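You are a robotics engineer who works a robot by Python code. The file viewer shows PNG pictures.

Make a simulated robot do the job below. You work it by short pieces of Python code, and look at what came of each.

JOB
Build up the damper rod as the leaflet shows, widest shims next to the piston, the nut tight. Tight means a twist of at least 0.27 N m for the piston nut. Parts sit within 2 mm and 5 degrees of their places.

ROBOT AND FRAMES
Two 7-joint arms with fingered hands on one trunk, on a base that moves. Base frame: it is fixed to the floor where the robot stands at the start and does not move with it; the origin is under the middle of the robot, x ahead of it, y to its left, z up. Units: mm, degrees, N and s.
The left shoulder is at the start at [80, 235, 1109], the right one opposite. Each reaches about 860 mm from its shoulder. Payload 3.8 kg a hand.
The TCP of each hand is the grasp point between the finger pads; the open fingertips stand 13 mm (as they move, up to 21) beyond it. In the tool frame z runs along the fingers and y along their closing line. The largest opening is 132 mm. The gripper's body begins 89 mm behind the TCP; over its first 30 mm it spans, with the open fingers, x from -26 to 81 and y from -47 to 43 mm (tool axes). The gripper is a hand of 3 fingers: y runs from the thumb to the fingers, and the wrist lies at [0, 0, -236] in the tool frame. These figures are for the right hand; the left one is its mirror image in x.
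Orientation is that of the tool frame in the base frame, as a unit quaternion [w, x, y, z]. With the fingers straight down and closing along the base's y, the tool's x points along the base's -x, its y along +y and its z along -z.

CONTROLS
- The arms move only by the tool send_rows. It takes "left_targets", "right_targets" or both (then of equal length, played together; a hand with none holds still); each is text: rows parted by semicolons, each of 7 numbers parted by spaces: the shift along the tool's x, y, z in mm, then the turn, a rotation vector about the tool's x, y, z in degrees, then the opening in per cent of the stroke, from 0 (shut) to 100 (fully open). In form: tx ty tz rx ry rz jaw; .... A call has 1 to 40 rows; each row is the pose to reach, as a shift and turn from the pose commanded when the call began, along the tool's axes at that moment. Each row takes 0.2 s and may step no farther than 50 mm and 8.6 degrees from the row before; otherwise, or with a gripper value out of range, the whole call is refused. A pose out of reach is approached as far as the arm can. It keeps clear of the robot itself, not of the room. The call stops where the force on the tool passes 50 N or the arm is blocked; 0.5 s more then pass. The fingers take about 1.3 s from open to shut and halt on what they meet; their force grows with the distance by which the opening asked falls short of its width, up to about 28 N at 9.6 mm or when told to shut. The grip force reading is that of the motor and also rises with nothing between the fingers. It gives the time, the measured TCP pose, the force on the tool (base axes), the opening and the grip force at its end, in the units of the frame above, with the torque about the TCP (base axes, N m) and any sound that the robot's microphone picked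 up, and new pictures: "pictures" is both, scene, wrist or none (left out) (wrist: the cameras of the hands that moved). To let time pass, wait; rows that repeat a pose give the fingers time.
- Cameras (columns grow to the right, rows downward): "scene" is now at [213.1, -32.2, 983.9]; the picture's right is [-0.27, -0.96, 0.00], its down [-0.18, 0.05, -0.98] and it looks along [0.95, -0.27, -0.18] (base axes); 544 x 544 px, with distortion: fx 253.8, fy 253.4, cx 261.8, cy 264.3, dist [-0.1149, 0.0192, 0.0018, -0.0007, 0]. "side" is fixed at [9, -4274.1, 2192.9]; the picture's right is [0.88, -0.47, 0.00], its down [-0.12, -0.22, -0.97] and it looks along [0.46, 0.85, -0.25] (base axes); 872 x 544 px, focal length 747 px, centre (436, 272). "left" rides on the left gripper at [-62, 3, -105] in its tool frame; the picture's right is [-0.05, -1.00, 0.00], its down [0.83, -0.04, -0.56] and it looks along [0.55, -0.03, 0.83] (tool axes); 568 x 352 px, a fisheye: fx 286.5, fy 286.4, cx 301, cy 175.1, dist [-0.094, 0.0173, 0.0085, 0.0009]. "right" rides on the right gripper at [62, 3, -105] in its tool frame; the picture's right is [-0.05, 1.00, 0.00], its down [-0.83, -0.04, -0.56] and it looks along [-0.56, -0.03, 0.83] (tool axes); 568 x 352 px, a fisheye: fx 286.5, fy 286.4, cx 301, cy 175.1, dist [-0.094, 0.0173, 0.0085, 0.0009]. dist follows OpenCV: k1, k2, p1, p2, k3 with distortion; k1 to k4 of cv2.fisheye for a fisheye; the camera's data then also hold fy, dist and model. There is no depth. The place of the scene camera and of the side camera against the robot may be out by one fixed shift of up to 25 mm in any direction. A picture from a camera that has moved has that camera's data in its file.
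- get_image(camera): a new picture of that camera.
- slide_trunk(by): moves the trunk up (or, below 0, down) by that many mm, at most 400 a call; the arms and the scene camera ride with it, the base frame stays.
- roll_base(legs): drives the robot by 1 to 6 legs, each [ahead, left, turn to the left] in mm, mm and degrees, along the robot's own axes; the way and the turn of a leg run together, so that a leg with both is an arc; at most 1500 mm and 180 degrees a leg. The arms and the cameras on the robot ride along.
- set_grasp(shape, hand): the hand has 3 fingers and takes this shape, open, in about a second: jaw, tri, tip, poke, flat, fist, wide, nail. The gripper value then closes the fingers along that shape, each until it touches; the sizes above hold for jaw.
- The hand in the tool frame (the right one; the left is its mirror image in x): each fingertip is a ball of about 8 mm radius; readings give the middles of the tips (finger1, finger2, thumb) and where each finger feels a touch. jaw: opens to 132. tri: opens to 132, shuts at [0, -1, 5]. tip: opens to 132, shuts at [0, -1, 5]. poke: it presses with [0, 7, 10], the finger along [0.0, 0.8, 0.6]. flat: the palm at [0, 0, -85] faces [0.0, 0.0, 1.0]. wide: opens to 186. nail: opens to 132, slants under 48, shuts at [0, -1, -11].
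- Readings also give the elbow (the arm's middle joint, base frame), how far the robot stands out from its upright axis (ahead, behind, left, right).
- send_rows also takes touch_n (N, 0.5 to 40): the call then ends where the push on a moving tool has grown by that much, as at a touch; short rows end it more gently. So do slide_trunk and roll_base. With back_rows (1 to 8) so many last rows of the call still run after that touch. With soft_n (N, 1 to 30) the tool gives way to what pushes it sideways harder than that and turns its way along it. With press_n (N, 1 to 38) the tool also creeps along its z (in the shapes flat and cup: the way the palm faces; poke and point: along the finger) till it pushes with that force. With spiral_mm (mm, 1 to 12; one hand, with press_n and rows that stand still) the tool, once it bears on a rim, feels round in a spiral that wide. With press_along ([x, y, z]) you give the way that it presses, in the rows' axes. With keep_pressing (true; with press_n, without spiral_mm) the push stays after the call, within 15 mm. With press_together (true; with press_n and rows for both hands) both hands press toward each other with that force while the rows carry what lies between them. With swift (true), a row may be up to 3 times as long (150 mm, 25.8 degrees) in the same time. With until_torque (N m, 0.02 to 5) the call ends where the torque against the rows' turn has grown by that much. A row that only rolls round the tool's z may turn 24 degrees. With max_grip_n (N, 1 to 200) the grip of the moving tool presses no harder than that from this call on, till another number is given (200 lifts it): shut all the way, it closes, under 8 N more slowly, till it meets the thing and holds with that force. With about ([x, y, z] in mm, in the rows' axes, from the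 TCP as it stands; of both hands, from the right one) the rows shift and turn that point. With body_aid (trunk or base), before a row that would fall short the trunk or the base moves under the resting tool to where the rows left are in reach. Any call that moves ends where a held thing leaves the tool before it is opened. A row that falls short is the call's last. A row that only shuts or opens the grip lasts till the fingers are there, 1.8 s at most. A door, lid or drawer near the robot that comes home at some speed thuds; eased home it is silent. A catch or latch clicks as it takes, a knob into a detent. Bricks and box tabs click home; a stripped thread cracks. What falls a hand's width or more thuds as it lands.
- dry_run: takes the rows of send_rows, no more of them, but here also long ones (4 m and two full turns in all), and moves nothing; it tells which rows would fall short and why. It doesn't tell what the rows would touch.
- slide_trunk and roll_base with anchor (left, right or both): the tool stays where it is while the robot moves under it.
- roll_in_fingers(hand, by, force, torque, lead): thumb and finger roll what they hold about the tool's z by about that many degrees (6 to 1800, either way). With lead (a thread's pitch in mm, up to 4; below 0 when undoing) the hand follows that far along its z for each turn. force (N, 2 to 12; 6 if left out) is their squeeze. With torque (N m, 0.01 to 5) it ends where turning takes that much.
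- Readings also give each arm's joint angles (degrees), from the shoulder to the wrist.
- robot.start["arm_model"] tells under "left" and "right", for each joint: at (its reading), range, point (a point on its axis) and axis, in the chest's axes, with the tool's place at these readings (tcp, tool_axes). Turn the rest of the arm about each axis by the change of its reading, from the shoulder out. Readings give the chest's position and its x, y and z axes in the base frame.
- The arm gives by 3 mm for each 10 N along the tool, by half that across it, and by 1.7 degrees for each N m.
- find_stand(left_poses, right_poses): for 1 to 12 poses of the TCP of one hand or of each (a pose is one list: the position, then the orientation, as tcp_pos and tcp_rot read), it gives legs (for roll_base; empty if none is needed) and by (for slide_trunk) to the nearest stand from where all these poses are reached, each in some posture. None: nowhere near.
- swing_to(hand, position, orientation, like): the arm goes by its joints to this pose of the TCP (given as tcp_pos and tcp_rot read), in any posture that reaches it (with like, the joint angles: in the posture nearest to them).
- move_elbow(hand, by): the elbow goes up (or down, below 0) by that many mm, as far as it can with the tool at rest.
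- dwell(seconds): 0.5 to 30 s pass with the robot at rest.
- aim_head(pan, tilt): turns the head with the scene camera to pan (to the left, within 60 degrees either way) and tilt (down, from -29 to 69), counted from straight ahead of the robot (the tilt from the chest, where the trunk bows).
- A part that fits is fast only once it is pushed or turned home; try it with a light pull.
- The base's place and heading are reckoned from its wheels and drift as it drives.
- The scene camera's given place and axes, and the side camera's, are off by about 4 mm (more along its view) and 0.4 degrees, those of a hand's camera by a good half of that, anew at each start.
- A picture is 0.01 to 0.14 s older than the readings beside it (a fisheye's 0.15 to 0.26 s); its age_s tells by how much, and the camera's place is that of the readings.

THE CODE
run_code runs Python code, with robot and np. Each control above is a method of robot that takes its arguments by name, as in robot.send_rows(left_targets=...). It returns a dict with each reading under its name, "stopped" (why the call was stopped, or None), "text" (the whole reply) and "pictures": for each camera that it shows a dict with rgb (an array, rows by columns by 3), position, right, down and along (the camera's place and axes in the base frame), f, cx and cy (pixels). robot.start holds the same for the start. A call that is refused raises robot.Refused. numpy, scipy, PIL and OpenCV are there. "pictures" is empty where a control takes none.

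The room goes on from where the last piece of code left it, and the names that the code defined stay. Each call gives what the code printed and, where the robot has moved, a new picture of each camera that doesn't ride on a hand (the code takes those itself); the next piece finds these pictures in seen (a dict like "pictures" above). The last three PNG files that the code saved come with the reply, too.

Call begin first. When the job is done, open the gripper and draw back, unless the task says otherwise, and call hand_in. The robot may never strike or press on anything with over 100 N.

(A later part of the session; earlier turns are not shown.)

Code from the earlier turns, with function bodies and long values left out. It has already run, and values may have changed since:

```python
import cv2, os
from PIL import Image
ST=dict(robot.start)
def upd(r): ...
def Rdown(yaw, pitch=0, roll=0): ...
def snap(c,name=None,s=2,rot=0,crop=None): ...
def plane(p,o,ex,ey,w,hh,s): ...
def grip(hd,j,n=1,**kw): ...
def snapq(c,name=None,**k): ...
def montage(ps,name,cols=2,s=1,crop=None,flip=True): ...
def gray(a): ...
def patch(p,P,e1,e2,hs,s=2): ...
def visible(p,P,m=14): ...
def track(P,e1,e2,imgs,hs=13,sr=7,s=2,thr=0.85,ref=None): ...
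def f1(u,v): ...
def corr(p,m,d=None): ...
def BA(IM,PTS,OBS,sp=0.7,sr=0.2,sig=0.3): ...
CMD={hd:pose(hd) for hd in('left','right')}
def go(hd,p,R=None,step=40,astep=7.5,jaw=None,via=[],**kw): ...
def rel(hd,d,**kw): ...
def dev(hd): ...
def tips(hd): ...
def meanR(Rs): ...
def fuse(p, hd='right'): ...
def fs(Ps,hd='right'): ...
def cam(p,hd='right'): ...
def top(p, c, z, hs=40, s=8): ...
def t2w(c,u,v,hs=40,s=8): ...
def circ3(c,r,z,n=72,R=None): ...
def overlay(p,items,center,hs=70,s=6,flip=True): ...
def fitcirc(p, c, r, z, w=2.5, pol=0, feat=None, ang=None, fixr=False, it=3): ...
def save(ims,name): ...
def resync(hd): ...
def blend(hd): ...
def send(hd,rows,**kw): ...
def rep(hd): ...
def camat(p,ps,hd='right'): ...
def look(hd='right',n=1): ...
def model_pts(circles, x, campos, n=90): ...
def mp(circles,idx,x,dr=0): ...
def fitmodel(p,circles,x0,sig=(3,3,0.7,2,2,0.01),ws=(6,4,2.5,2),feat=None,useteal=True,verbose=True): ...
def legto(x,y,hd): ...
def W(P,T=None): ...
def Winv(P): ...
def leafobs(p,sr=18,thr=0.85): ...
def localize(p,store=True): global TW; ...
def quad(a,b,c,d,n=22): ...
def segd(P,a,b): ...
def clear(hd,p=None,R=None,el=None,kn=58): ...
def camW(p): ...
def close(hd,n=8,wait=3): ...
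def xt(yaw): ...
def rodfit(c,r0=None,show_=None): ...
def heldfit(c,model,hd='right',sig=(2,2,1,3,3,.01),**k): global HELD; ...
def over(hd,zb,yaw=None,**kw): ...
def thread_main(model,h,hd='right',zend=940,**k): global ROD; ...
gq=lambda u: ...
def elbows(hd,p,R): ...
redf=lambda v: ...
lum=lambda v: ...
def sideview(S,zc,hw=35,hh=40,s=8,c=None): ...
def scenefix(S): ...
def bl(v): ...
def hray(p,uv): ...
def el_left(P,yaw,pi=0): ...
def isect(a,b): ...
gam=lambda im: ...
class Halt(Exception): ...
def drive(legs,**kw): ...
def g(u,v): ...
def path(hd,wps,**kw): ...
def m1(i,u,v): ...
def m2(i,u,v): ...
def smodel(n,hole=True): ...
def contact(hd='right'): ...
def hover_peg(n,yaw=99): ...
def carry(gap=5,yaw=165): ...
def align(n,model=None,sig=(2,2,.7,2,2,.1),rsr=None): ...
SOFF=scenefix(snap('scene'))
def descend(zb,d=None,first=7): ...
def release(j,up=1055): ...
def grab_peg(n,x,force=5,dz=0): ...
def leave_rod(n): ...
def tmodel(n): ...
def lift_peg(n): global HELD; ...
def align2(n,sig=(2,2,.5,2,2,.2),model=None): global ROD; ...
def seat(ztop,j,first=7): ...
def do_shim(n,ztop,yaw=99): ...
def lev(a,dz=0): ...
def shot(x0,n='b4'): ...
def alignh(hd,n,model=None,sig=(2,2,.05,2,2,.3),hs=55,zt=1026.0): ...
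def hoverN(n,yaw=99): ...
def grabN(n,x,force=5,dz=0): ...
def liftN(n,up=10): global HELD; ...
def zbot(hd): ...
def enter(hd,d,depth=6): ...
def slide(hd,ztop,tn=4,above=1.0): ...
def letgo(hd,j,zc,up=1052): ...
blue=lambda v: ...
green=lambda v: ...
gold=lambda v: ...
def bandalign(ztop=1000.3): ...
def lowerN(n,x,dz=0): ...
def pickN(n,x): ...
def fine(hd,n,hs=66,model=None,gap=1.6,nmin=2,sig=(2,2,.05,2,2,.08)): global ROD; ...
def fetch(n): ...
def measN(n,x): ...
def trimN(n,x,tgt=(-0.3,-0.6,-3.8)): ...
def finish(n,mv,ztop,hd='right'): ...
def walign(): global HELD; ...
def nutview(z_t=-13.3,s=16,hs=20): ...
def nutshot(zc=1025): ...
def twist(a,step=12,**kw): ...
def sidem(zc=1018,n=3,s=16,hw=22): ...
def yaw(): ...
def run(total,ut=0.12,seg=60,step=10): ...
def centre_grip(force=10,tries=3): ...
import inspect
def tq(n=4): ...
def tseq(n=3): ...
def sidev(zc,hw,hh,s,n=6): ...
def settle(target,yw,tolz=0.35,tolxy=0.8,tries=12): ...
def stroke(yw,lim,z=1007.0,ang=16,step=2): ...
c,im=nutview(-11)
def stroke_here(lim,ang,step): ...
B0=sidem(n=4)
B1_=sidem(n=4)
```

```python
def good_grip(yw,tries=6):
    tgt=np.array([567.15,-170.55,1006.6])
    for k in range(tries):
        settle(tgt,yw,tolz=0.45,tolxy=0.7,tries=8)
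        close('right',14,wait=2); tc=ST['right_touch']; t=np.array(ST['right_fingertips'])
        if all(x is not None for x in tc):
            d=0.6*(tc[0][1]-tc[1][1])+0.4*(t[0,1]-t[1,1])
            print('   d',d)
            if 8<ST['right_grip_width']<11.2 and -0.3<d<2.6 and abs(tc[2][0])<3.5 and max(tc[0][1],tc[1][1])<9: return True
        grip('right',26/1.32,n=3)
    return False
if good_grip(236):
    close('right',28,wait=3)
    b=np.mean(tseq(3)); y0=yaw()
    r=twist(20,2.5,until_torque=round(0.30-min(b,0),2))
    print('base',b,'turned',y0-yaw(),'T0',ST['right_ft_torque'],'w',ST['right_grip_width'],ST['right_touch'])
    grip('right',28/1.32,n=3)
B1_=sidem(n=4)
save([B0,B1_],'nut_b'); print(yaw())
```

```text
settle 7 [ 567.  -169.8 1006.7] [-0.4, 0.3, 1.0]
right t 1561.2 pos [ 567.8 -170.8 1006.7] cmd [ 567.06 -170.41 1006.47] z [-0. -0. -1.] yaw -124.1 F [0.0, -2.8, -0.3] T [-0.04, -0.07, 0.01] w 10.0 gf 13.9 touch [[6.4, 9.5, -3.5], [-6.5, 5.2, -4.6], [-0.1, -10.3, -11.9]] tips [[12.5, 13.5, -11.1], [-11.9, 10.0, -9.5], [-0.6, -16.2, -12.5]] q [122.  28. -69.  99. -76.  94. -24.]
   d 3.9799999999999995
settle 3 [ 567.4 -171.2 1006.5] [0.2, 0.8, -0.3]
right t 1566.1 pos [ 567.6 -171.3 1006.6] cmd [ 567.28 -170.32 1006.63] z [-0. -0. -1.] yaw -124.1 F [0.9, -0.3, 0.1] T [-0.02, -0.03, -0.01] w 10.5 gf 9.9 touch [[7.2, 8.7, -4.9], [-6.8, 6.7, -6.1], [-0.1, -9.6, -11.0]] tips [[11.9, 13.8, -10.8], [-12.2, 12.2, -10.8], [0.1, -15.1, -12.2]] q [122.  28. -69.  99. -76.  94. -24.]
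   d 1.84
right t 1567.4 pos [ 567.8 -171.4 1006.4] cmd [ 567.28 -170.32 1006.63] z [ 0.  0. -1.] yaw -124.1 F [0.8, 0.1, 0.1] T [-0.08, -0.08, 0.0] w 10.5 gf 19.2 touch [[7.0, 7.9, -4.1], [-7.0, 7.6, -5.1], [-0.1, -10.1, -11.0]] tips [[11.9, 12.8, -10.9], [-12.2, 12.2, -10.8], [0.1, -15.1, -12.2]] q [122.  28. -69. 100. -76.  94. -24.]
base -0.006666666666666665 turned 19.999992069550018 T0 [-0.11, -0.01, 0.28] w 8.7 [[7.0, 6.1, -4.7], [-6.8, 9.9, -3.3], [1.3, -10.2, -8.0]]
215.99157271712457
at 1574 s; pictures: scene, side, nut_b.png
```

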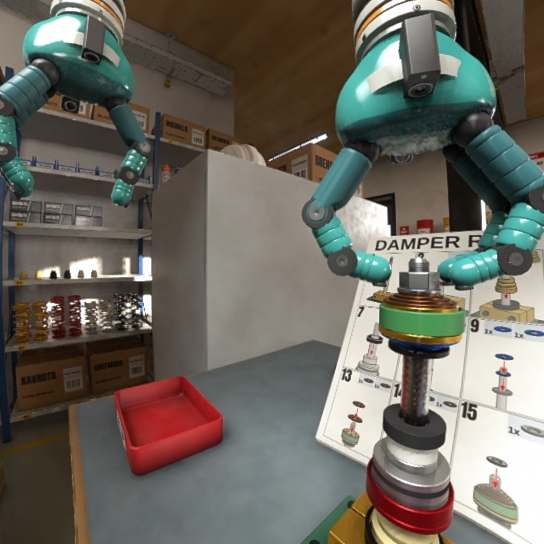

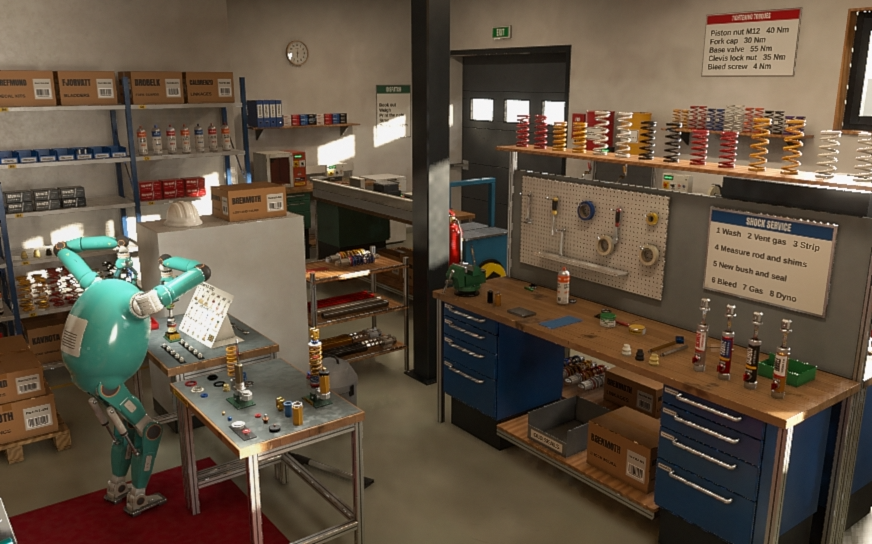

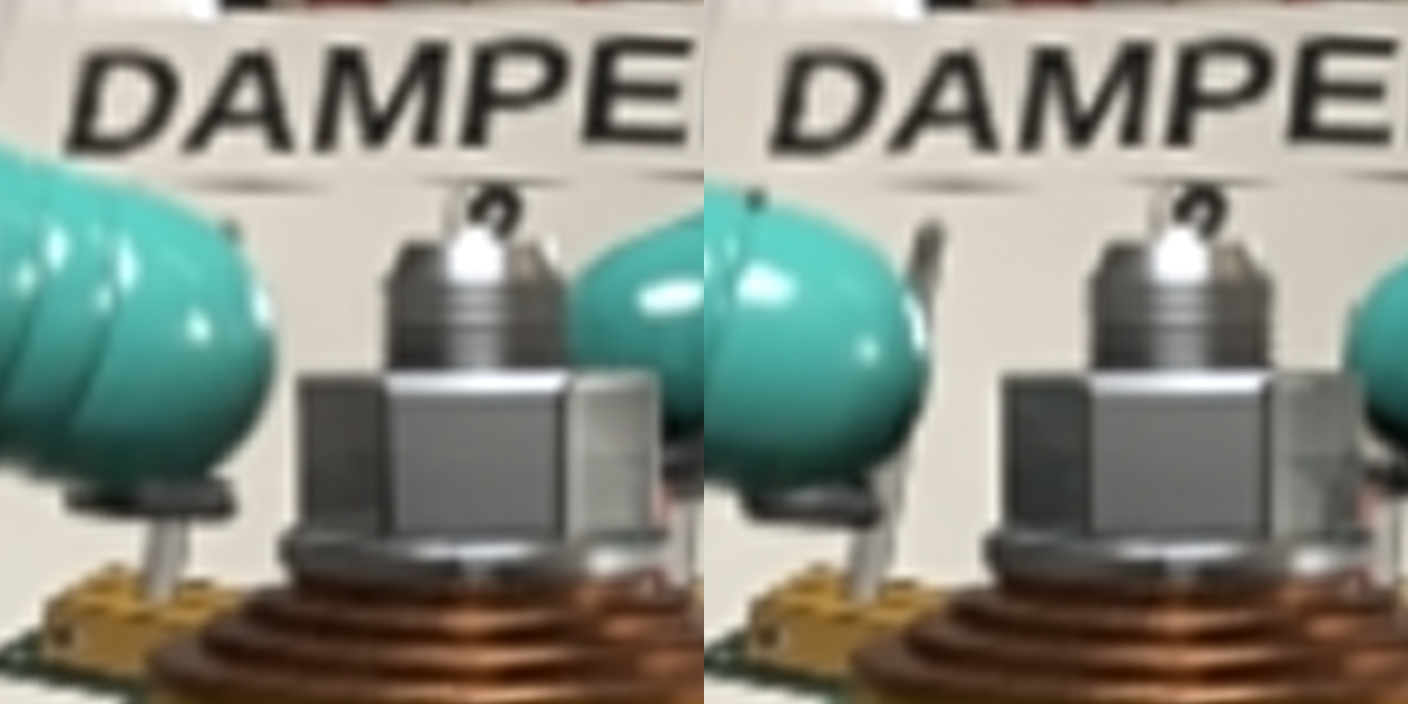

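```python
def pstroke(ang,step,push,lim,b=0):
    n=int(round(ang/step)); rows=[]
    for i in range(1,n+1):
        a=ang*i/n; s=push*min(1,i/(0.6*n)); h=np.radians(a)
        rows.append([-s*np.cos(h),-s*np.sin(h),0,0,0,a,0])
    y0=yaw(); r=send('right',rows,until_torque=round(lim-b,2))
    R=CMD['right'][1]
    print('turned %.1f'%(y0-yaw()),'T0',ST['right_ft_torque'],'Ftool',(R.T@np.array(ST['right_force'])).round(1),'w',ST['right_grip_width'],ST['right_touch'])
    return r
def release():
    grip('right',28/1.32,n=3)
B0=B1_
if good_grip(236):
    close('right',28,wait=3)
    r=pstroke(18,2.25,2.5,0.40)
    im=nutview(-11)[1]
    release()
B1_=sidem(n=4)
save([im],'nut_a'); save([B0,B1_],'nut_b'); print(yaw())
```

```text
settle 5 [ 567.  -170.1 1006.6] [-0.5, 0.4, 0.9]
right t 1580.0 pos [ 568.5 -169.8 1006.9] cmd [ 566.94 -170.24 1006.83] z [ 0.  0. -1.] yaw -124.1 F [0.9, -1.8, 0.4] T [-0.09, 0.01, -0.02] w 10.2 gf 9.6 touch [[6.6, 7.2, -5.1], [-7.2, 8.5, -4.3], [-0.3, -8.6, -10.6]] tips [[12.6, 12.7, -11.0], [-12.1, 12.8, -9.6], [0.0, -15.5, -12.4]] q [122.  28. -69.  99. -77.  95. -24.]
   d -0.8200000000000005
settle 2 [ 566.9 -170.8 1006.7] [0.2, -0.4, -0.6]
right t 1584.1 pos [ 567.3 -171.1 1006.6] cmd [ 567.37 -170.7  1006.59] z [ 0.  0. -1.] yaw -124.1 F [2.0, -1.0, 0.0] T [-0.01, 0.01, 0.04] w 10.8 gf 9.3 touch [[6.9, 8.5, -4.7], [-7.4, 6.1, -6.2], [-0.6, -9.8, -11.0]] tips [[12.4, 12.4, -9.9], [-11.8, 11.6, -10.4], [0.1, -16.4, -13.1]] q [122.  28. -69. 100. -77.  95. -24.]
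   d 1.7600000000000005
right t 1585.5 pos [ 567.2 -171.  1007.1] cmd [ 567.37 -170.7  1006.59] z [ 0.  0. -1.] yaw -124.1 F [1.2, -1.1, 1.8] T [0.0, -0.04, -0.03] w 8.8 gf 27.4 touch [[7.1, 7.3, -3.8], [-7.1, 6.1, -3.9], [-1.5, -9.9, -8.3]] tips [[12.4, 12.4, -9.9], [-11.8, 11.6, -10.4], [-0.5, -16.3, -11.8]] q [122.  28. -69. 100. -77.  95. -24.]
turned 18.0 T0 [-0.01, 0.0, 0.27] Ftool [ 9.3  1.1 -1.8] w 8.1 [[7.3, 7.0, -4.4], [-7.2, 8.3, -3.6], [1.1, -10.4, -6.9]]
217.99157609851434
at 1592 s; pictures: scene, side, nut_a.png, nut_b.png
```

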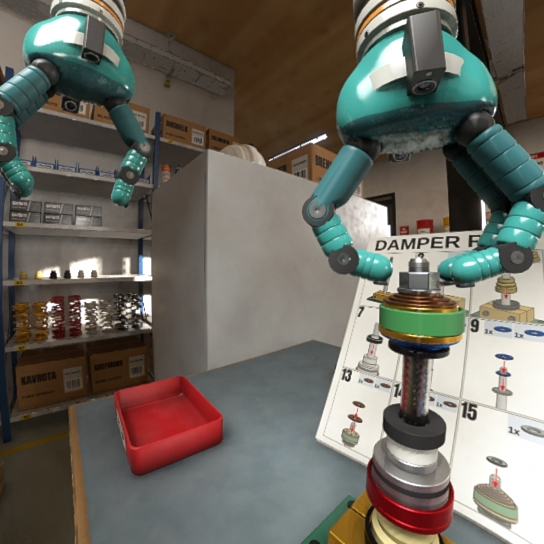

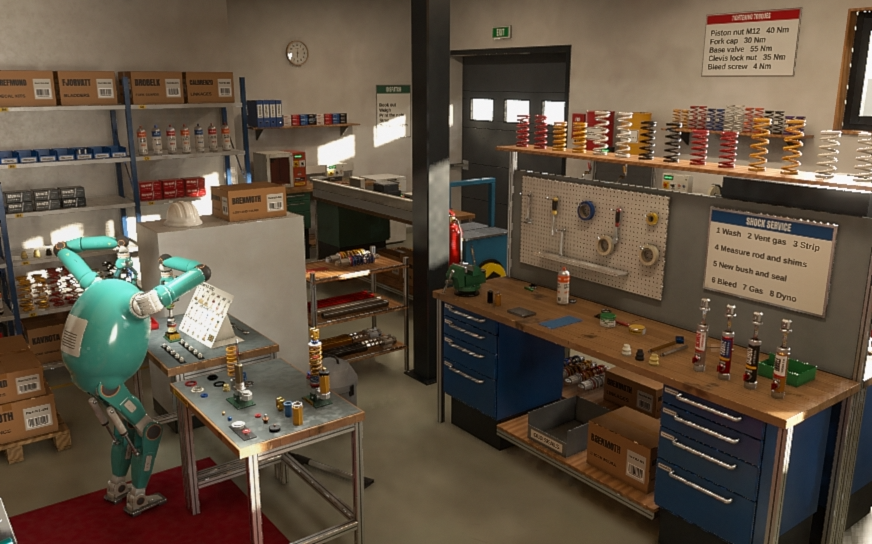

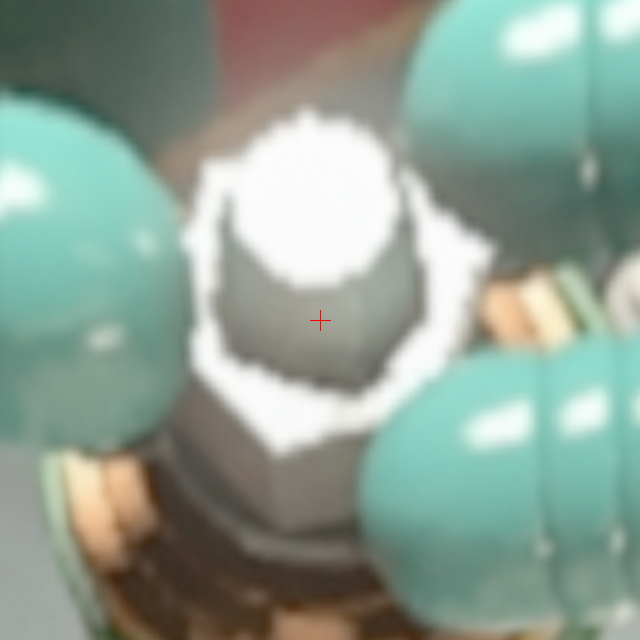

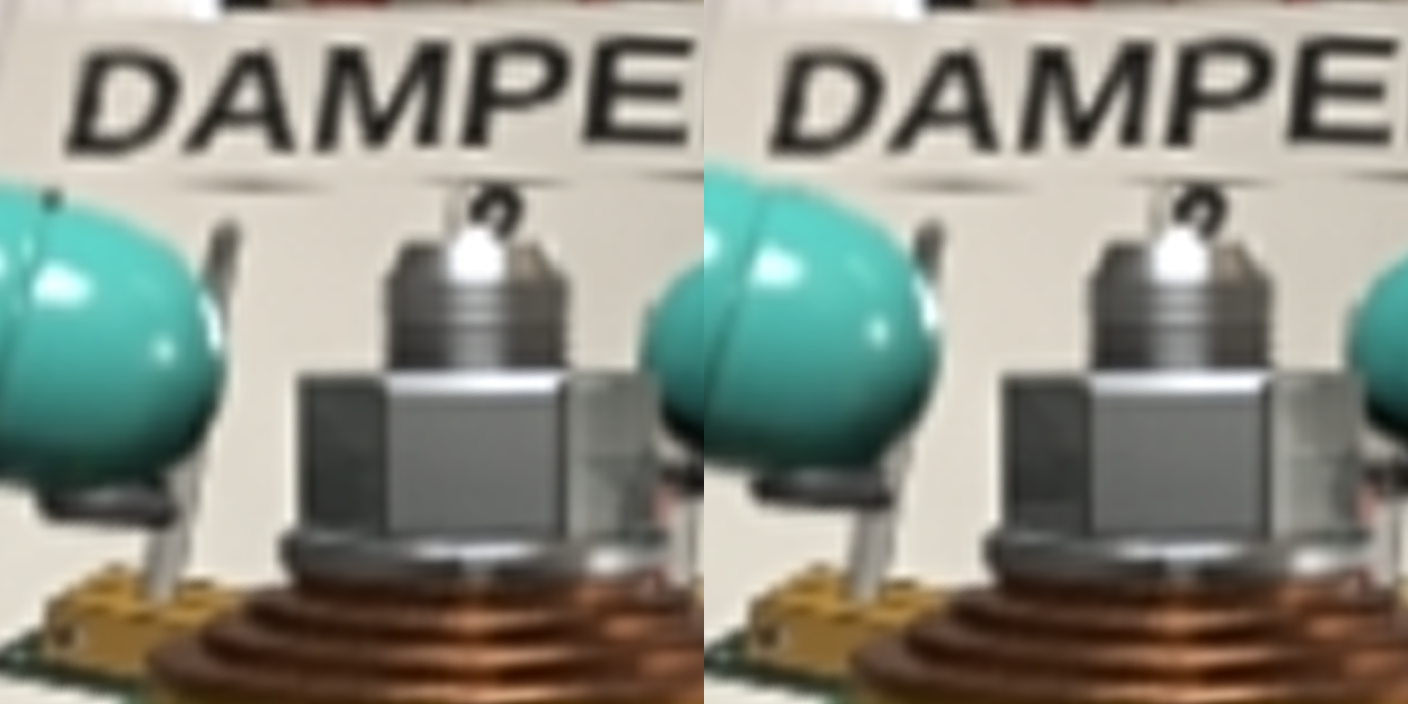

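```python
r=rel('right',[0,0,45],step=10); assert not r['stopped']
r=go('right',np.array([560,-180,1110]),Rdown(200),step=25,astep=8); assert not r['stopped']
ims=[]
for pan,tilt in [(20,35),(-25,35)]:
    r=upd(robot.aim_head(pan=pan,tilt=tilt)); S_=snap('scene'); ims.append(cv2.resize(S_['rgb'],None,fx=1.8,fy=1.8,interpolation=cv2.INTER_CUBIC))
save(ims,'nut_a')
save([cv2.resize(np.array(Image.open('scene0.png').convert('RGB')),(1088,1088),interpolation=cv2.INTER_CUBIC)],'nut_b')
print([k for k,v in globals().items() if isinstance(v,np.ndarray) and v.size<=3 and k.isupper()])
```

```text
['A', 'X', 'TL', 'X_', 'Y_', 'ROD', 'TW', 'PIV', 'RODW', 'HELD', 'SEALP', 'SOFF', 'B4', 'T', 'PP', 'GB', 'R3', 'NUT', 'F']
at 1597 s; pictures: scene, side, nut_a.png, nut_b.png
```

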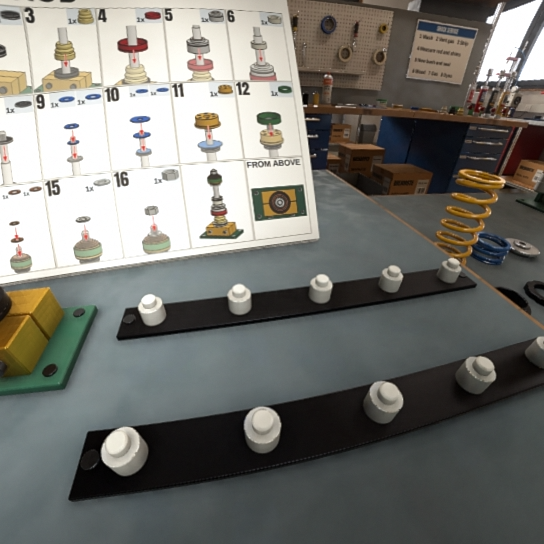

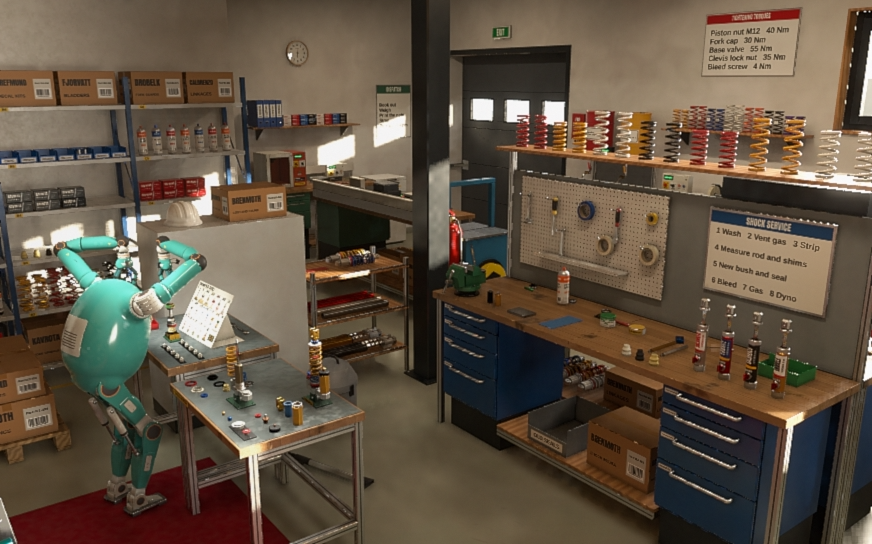

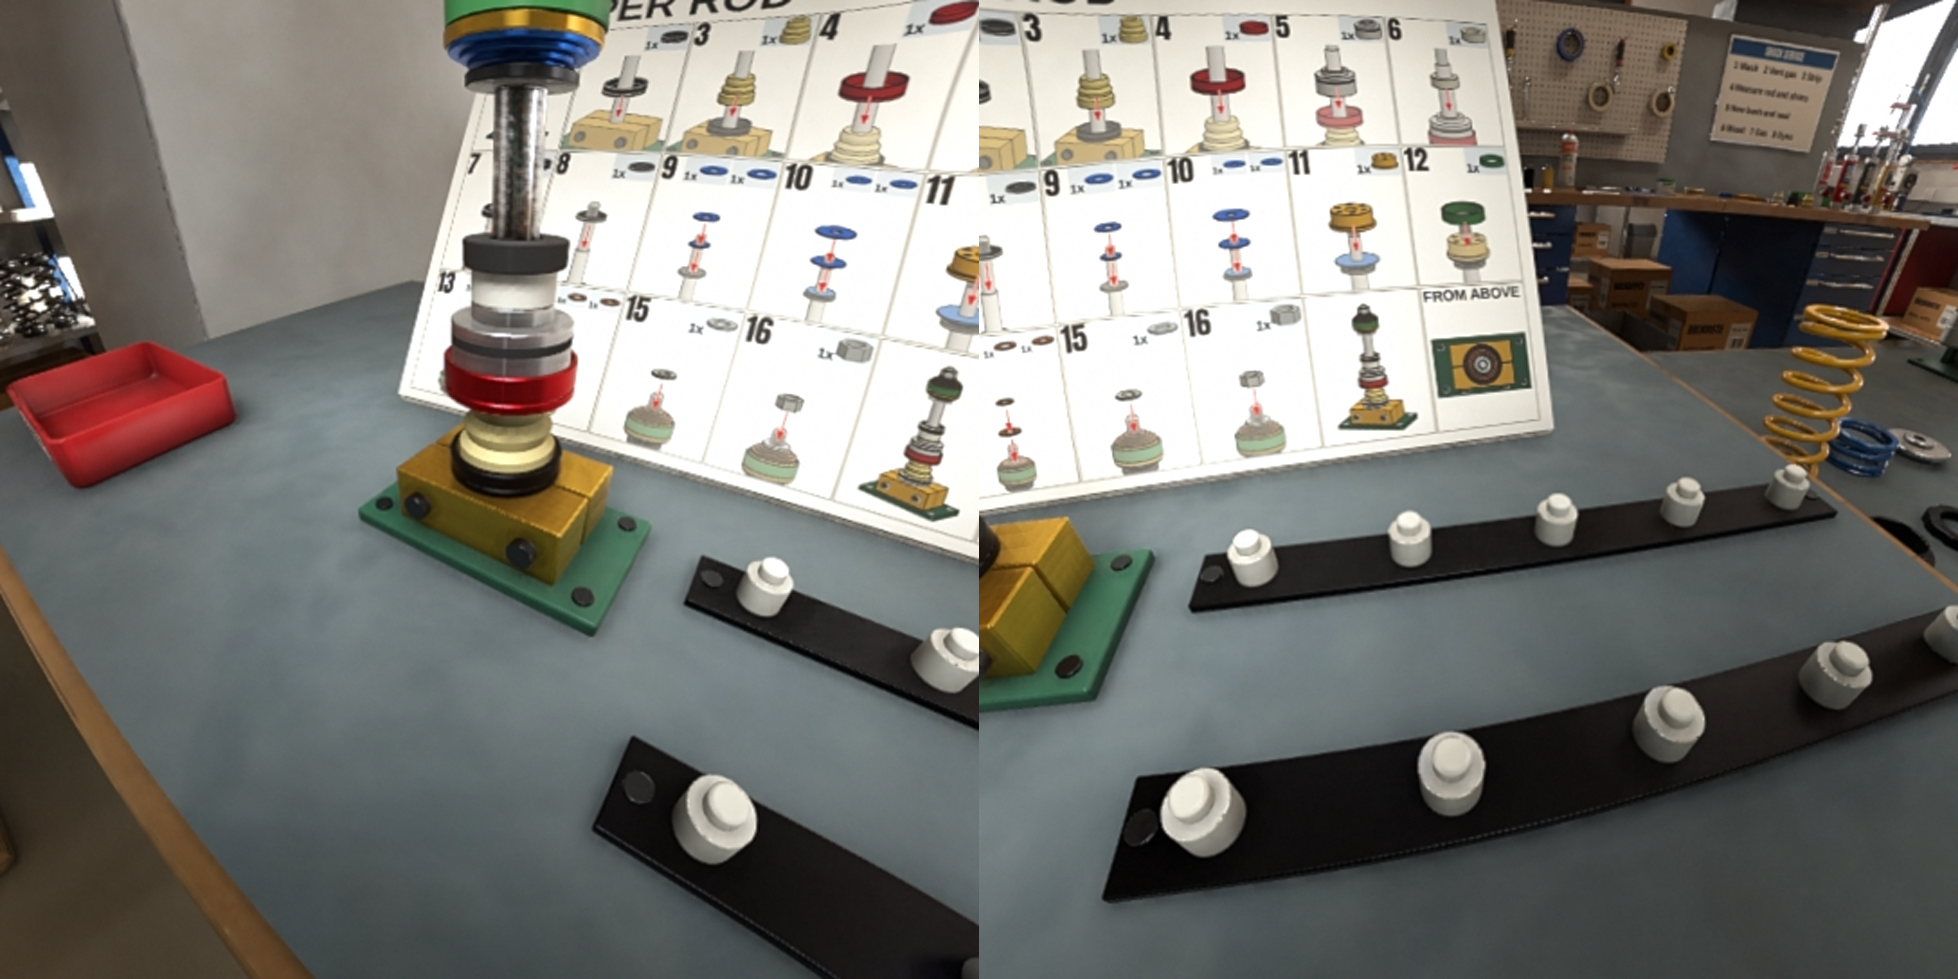

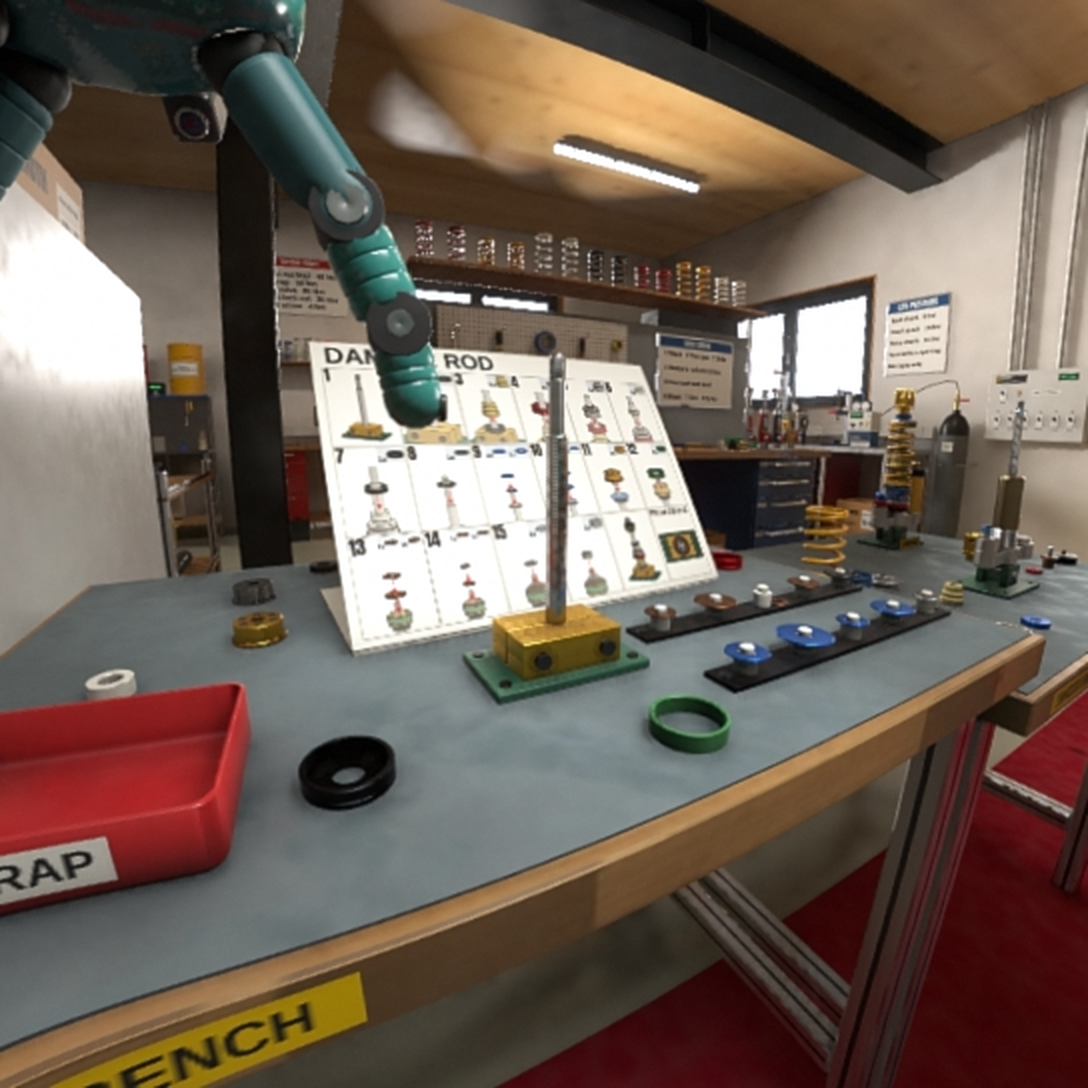

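```python
r=upd(robot.aim_head(pan=-60,tilt=45)); Ss=[snap('scene') for i in range(4)]; S_=dict(Ss[0]); S_['rgb']=np.mean([s_['rgb'] for s_ in Ss],0).round().astype(np.uint8)
save([cv2.resize(S_['rgb'],None,fx=2,fy=2,interpolation=cv2.INTER_CUBIC)],'nut_a')
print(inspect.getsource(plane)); print(S_['position'],SOFF)
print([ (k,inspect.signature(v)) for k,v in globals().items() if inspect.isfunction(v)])
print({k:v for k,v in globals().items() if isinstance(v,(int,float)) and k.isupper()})
```

```text
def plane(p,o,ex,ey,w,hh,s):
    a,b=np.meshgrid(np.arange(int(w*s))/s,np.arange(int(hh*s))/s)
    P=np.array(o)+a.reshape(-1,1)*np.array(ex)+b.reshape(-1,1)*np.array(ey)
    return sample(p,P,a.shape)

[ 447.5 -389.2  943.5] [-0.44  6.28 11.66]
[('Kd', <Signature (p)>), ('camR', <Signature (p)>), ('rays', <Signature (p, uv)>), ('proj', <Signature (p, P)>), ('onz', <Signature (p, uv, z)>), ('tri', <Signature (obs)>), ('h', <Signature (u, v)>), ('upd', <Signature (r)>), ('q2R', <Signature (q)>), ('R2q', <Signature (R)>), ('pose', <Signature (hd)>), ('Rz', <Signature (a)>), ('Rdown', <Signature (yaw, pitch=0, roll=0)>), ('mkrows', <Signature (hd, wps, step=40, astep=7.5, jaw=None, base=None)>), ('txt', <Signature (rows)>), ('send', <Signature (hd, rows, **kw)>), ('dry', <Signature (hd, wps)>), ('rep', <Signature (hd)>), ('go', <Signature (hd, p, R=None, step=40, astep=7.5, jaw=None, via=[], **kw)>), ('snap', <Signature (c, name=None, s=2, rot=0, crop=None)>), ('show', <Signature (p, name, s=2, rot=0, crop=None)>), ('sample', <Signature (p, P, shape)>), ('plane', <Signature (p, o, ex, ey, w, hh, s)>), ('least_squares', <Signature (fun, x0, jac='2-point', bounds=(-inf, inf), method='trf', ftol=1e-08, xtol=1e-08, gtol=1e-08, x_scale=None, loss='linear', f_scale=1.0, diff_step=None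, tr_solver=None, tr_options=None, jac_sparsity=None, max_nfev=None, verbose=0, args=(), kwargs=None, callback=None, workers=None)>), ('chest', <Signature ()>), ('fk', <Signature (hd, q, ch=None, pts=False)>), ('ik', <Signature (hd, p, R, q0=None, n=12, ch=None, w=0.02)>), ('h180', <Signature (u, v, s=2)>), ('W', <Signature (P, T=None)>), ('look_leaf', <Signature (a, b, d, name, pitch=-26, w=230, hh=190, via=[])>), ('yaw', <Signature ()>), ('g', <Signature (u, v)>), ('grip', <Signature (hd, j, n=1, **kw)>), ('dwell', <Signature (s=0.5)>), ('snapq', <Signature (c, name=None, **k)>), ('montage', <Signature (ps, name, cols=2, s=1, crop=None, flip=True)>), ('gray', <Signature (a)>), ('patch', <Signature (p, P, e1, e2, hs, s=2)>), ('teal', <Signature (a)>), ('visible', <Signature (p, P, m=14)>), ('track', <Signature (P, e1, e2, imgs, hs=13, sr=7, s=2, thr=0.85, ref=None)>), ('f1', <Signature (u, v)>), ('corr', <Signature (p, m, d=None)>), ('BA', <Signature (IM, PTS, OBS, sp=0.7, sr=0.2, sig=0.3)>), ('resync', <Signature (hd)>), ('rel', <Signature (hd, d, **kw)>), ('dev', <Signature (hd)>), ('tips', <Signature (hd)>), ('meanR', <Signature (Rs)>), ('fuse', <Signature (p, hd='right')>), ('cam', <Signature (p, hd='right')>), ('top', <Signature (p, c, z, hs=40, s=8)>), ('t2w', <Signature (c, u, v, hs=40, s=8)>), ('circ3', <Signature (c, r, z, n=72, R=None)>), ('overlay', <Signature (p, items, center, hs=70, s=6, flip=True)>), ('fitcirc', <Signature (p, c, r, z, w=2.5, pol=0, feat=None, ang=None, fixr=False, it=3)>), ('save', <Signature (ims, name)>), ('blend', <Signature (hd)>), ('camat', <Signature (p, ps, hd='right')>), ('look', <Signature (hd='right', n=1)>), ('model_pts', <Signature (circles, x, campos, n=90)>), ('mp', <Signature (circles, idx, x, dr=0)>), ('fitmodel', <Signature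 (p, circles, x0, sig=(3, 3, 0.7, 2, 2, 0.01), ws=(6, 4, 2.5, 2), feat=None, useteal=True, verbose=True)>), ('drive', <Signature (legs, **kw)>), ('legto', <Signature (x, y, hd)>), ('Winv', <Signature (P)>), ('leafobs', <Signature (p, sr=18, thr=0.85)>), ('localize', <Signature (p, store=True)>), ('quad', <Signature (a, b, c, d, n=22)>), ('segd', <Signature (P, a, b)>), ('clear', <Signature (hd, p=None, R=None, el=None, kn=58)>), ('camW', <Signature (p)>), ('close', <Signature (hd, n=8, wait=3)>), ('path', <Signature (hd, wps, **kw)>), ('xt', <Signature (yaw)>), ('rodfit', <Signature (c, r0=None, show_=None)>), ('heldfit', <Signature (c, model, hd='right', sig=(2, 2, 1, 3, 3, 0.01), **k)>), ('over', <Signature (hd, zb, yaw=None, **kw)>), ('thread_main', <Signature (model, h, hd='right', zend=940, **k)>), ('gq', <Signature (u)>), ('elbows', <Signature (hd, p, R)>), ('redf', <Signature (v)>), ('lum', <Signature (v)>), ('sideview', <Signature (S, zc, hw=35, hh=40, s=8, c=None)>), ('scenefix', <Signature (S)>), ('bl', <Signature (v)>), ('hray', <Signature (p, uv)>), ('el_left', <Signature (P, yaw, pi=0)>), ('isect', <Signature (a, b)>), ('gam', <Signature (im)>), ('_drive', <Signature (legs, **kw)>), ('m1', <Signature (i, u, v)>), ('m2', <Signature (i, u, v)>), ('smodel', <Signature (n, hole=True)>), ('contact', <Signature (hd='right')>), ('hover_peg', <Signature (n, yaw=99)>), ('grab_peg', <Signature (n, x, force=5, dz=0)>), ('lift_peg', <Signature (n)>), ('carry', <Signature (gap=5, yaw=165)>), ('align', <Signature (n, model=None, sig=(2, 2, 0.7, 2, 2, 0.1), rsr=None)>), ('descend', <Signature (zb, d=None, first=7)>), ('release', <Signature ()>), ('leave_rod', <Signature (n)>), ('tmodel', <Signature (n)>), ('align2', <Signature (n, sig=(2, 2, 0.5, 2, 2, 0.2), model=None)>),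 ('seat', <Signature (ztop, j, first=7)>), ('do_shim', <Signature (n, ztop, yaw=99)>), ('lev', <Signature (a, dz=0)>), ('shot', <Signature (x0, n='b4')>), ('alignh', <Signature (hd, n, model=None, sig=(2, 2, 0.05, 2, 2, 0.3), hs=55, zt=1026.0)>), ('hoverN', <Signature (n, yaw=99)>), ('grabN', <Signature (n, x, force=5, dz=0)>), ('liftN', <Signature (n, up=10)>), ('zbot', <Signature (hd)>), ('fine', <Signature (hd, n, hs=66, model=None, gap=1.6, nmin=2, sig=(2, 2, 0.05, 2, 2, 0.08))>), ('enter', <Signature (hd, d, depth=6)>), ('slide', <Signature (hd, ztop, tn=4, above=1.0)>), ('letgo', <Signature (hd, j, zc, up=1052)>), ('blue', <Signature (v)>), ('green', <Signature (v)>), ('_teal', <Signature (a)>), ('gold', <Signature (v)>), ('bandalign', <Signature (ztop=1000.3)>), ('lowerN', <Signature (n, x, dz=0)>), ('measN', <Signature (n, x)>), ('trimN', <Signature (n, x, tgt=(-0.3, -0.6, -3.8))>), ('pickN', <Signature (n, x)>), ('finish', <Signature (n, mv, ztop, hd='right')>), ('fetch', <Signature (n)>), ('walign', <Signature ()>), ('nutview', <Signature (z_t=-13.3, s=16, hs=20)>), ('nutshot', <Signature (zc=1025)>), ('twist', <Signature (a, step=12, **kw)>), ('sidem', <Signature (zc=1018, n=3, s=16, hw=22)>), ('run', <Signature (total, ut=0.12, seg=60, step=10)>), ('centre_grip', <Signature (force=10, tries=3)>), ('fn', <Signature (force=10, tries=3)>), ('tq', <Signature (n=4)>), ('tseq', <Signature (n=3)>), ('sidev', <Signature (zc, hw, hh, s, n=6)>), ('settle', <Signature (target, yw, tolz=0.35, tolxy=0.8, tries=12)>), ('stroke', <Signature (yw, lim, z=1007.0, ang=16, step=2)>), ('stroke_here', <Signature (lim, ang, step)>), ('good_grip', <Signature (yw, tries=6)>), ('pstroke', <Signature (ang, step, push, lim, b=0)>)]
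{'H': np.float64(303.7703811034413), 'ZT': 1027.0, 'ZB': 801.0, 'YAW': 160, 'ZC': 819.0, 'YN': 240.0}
at 1598 s; pictures: scene, side, nut_a.png
```

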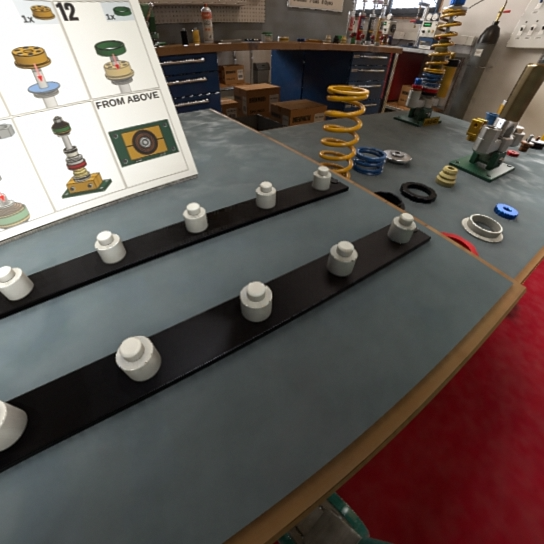

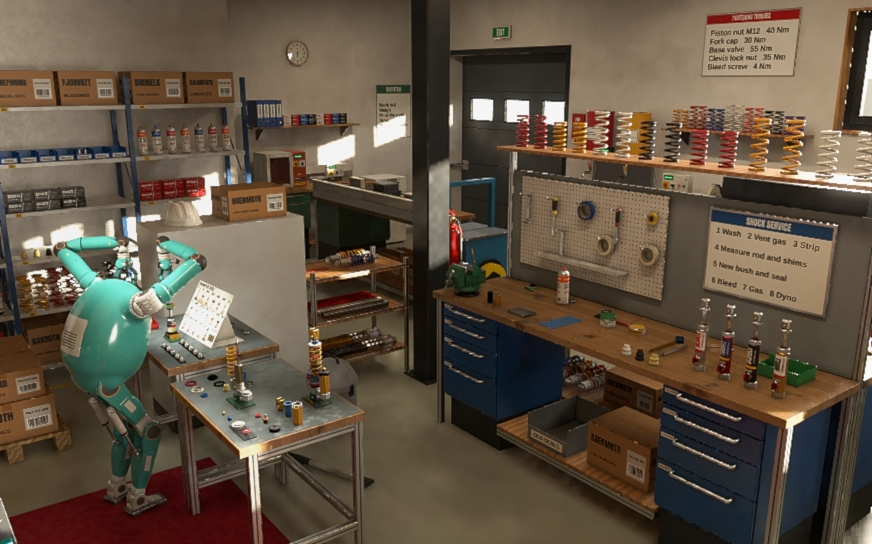

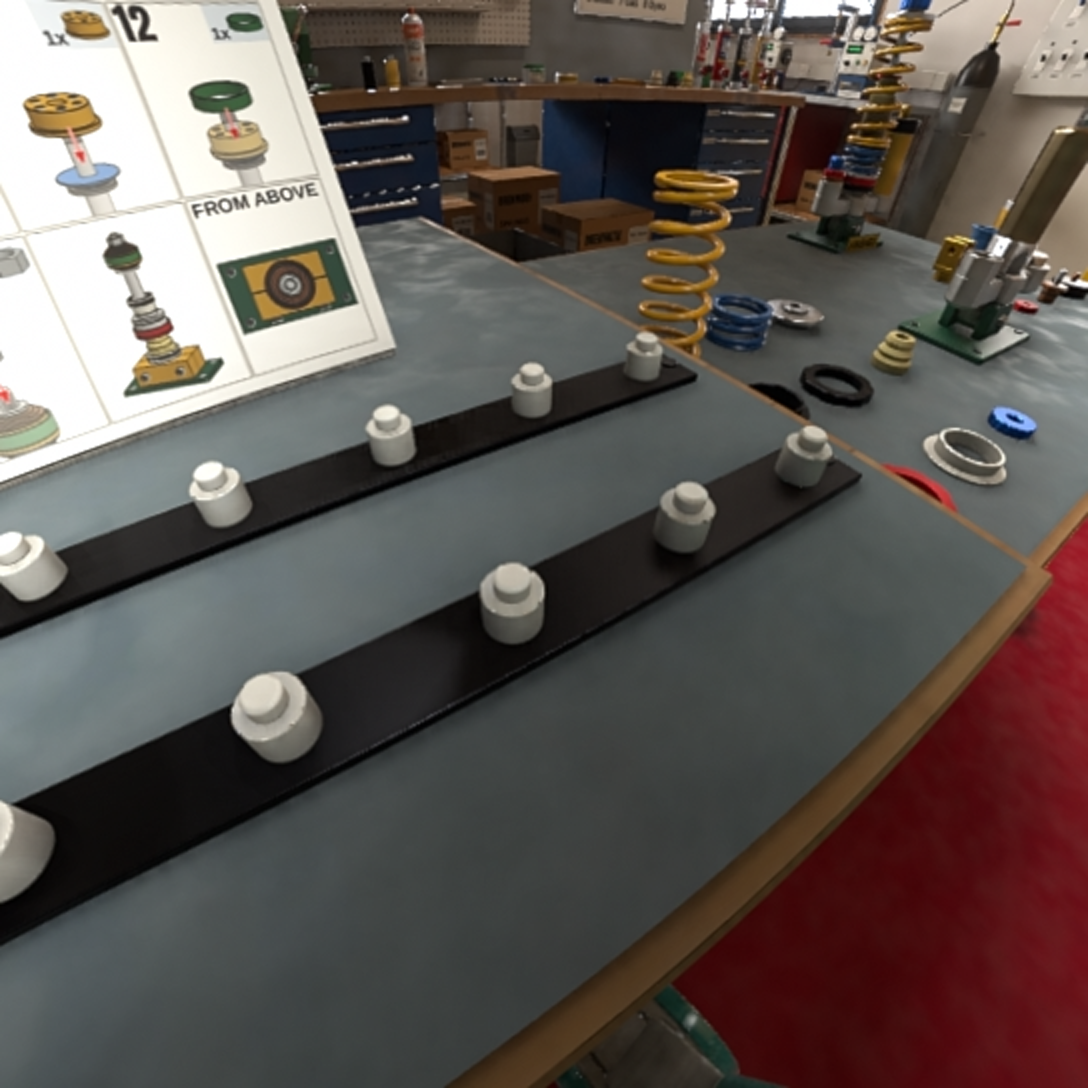

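```python
ks=['B1','B2','B3','T1','L1','L2','c1','c2','g0','g1','d1','d2']
for k in ks: print(k,globals()[k]['rgb'].shape,np.round(globals()[k]['position']))
ims=[cv2.resize(globals()[k]['rgb'],(568,352)) for k in ks]
Image.fromarray(np.vstack([np.hstack(ims[i:i+3]) for i in range(0,12,3)])).save('nut_a.png')
sd=np.mean([snap('side')['rgb'] for i in range(4)],0).astype(np.uint8)
save([cv2.resize(sd[270:400,130:310],None,fx=7,fy=7,interpolation=cv2.INTER_CUBIC)],'nut_b')
```

```text
B1 (352, 568, 3) [ 427. -406. 1036.]
B2 (352, 568, 3) [ 530. -423.  993.]
B3 (352, 568, 3) [ 614. -542. 1021.]
T1 (352, 568, 3) [ 485. -113. 1143.]
L1 (352, 568, 3) [ 378.   89. 1105.]
L2 (352, 568, 3) [ 505.   65. 1055.]
c1 (352, 568, 3) [ 457.  -67. 1001.]
c2 (352, 568, 3) [ 600. -181. 1164.]
g0 (352, 568, 3) [ 527. -473.  928.]
g1 (352, 568, 3) [552.   4. 918.]
d1 (352, 568, 3) [ 908. -598. 1063.]
d2 (352, 568, 3) [ 962. -529.  988.]
at 1598 s; pictures: nut_a.png, nut_b.png
```

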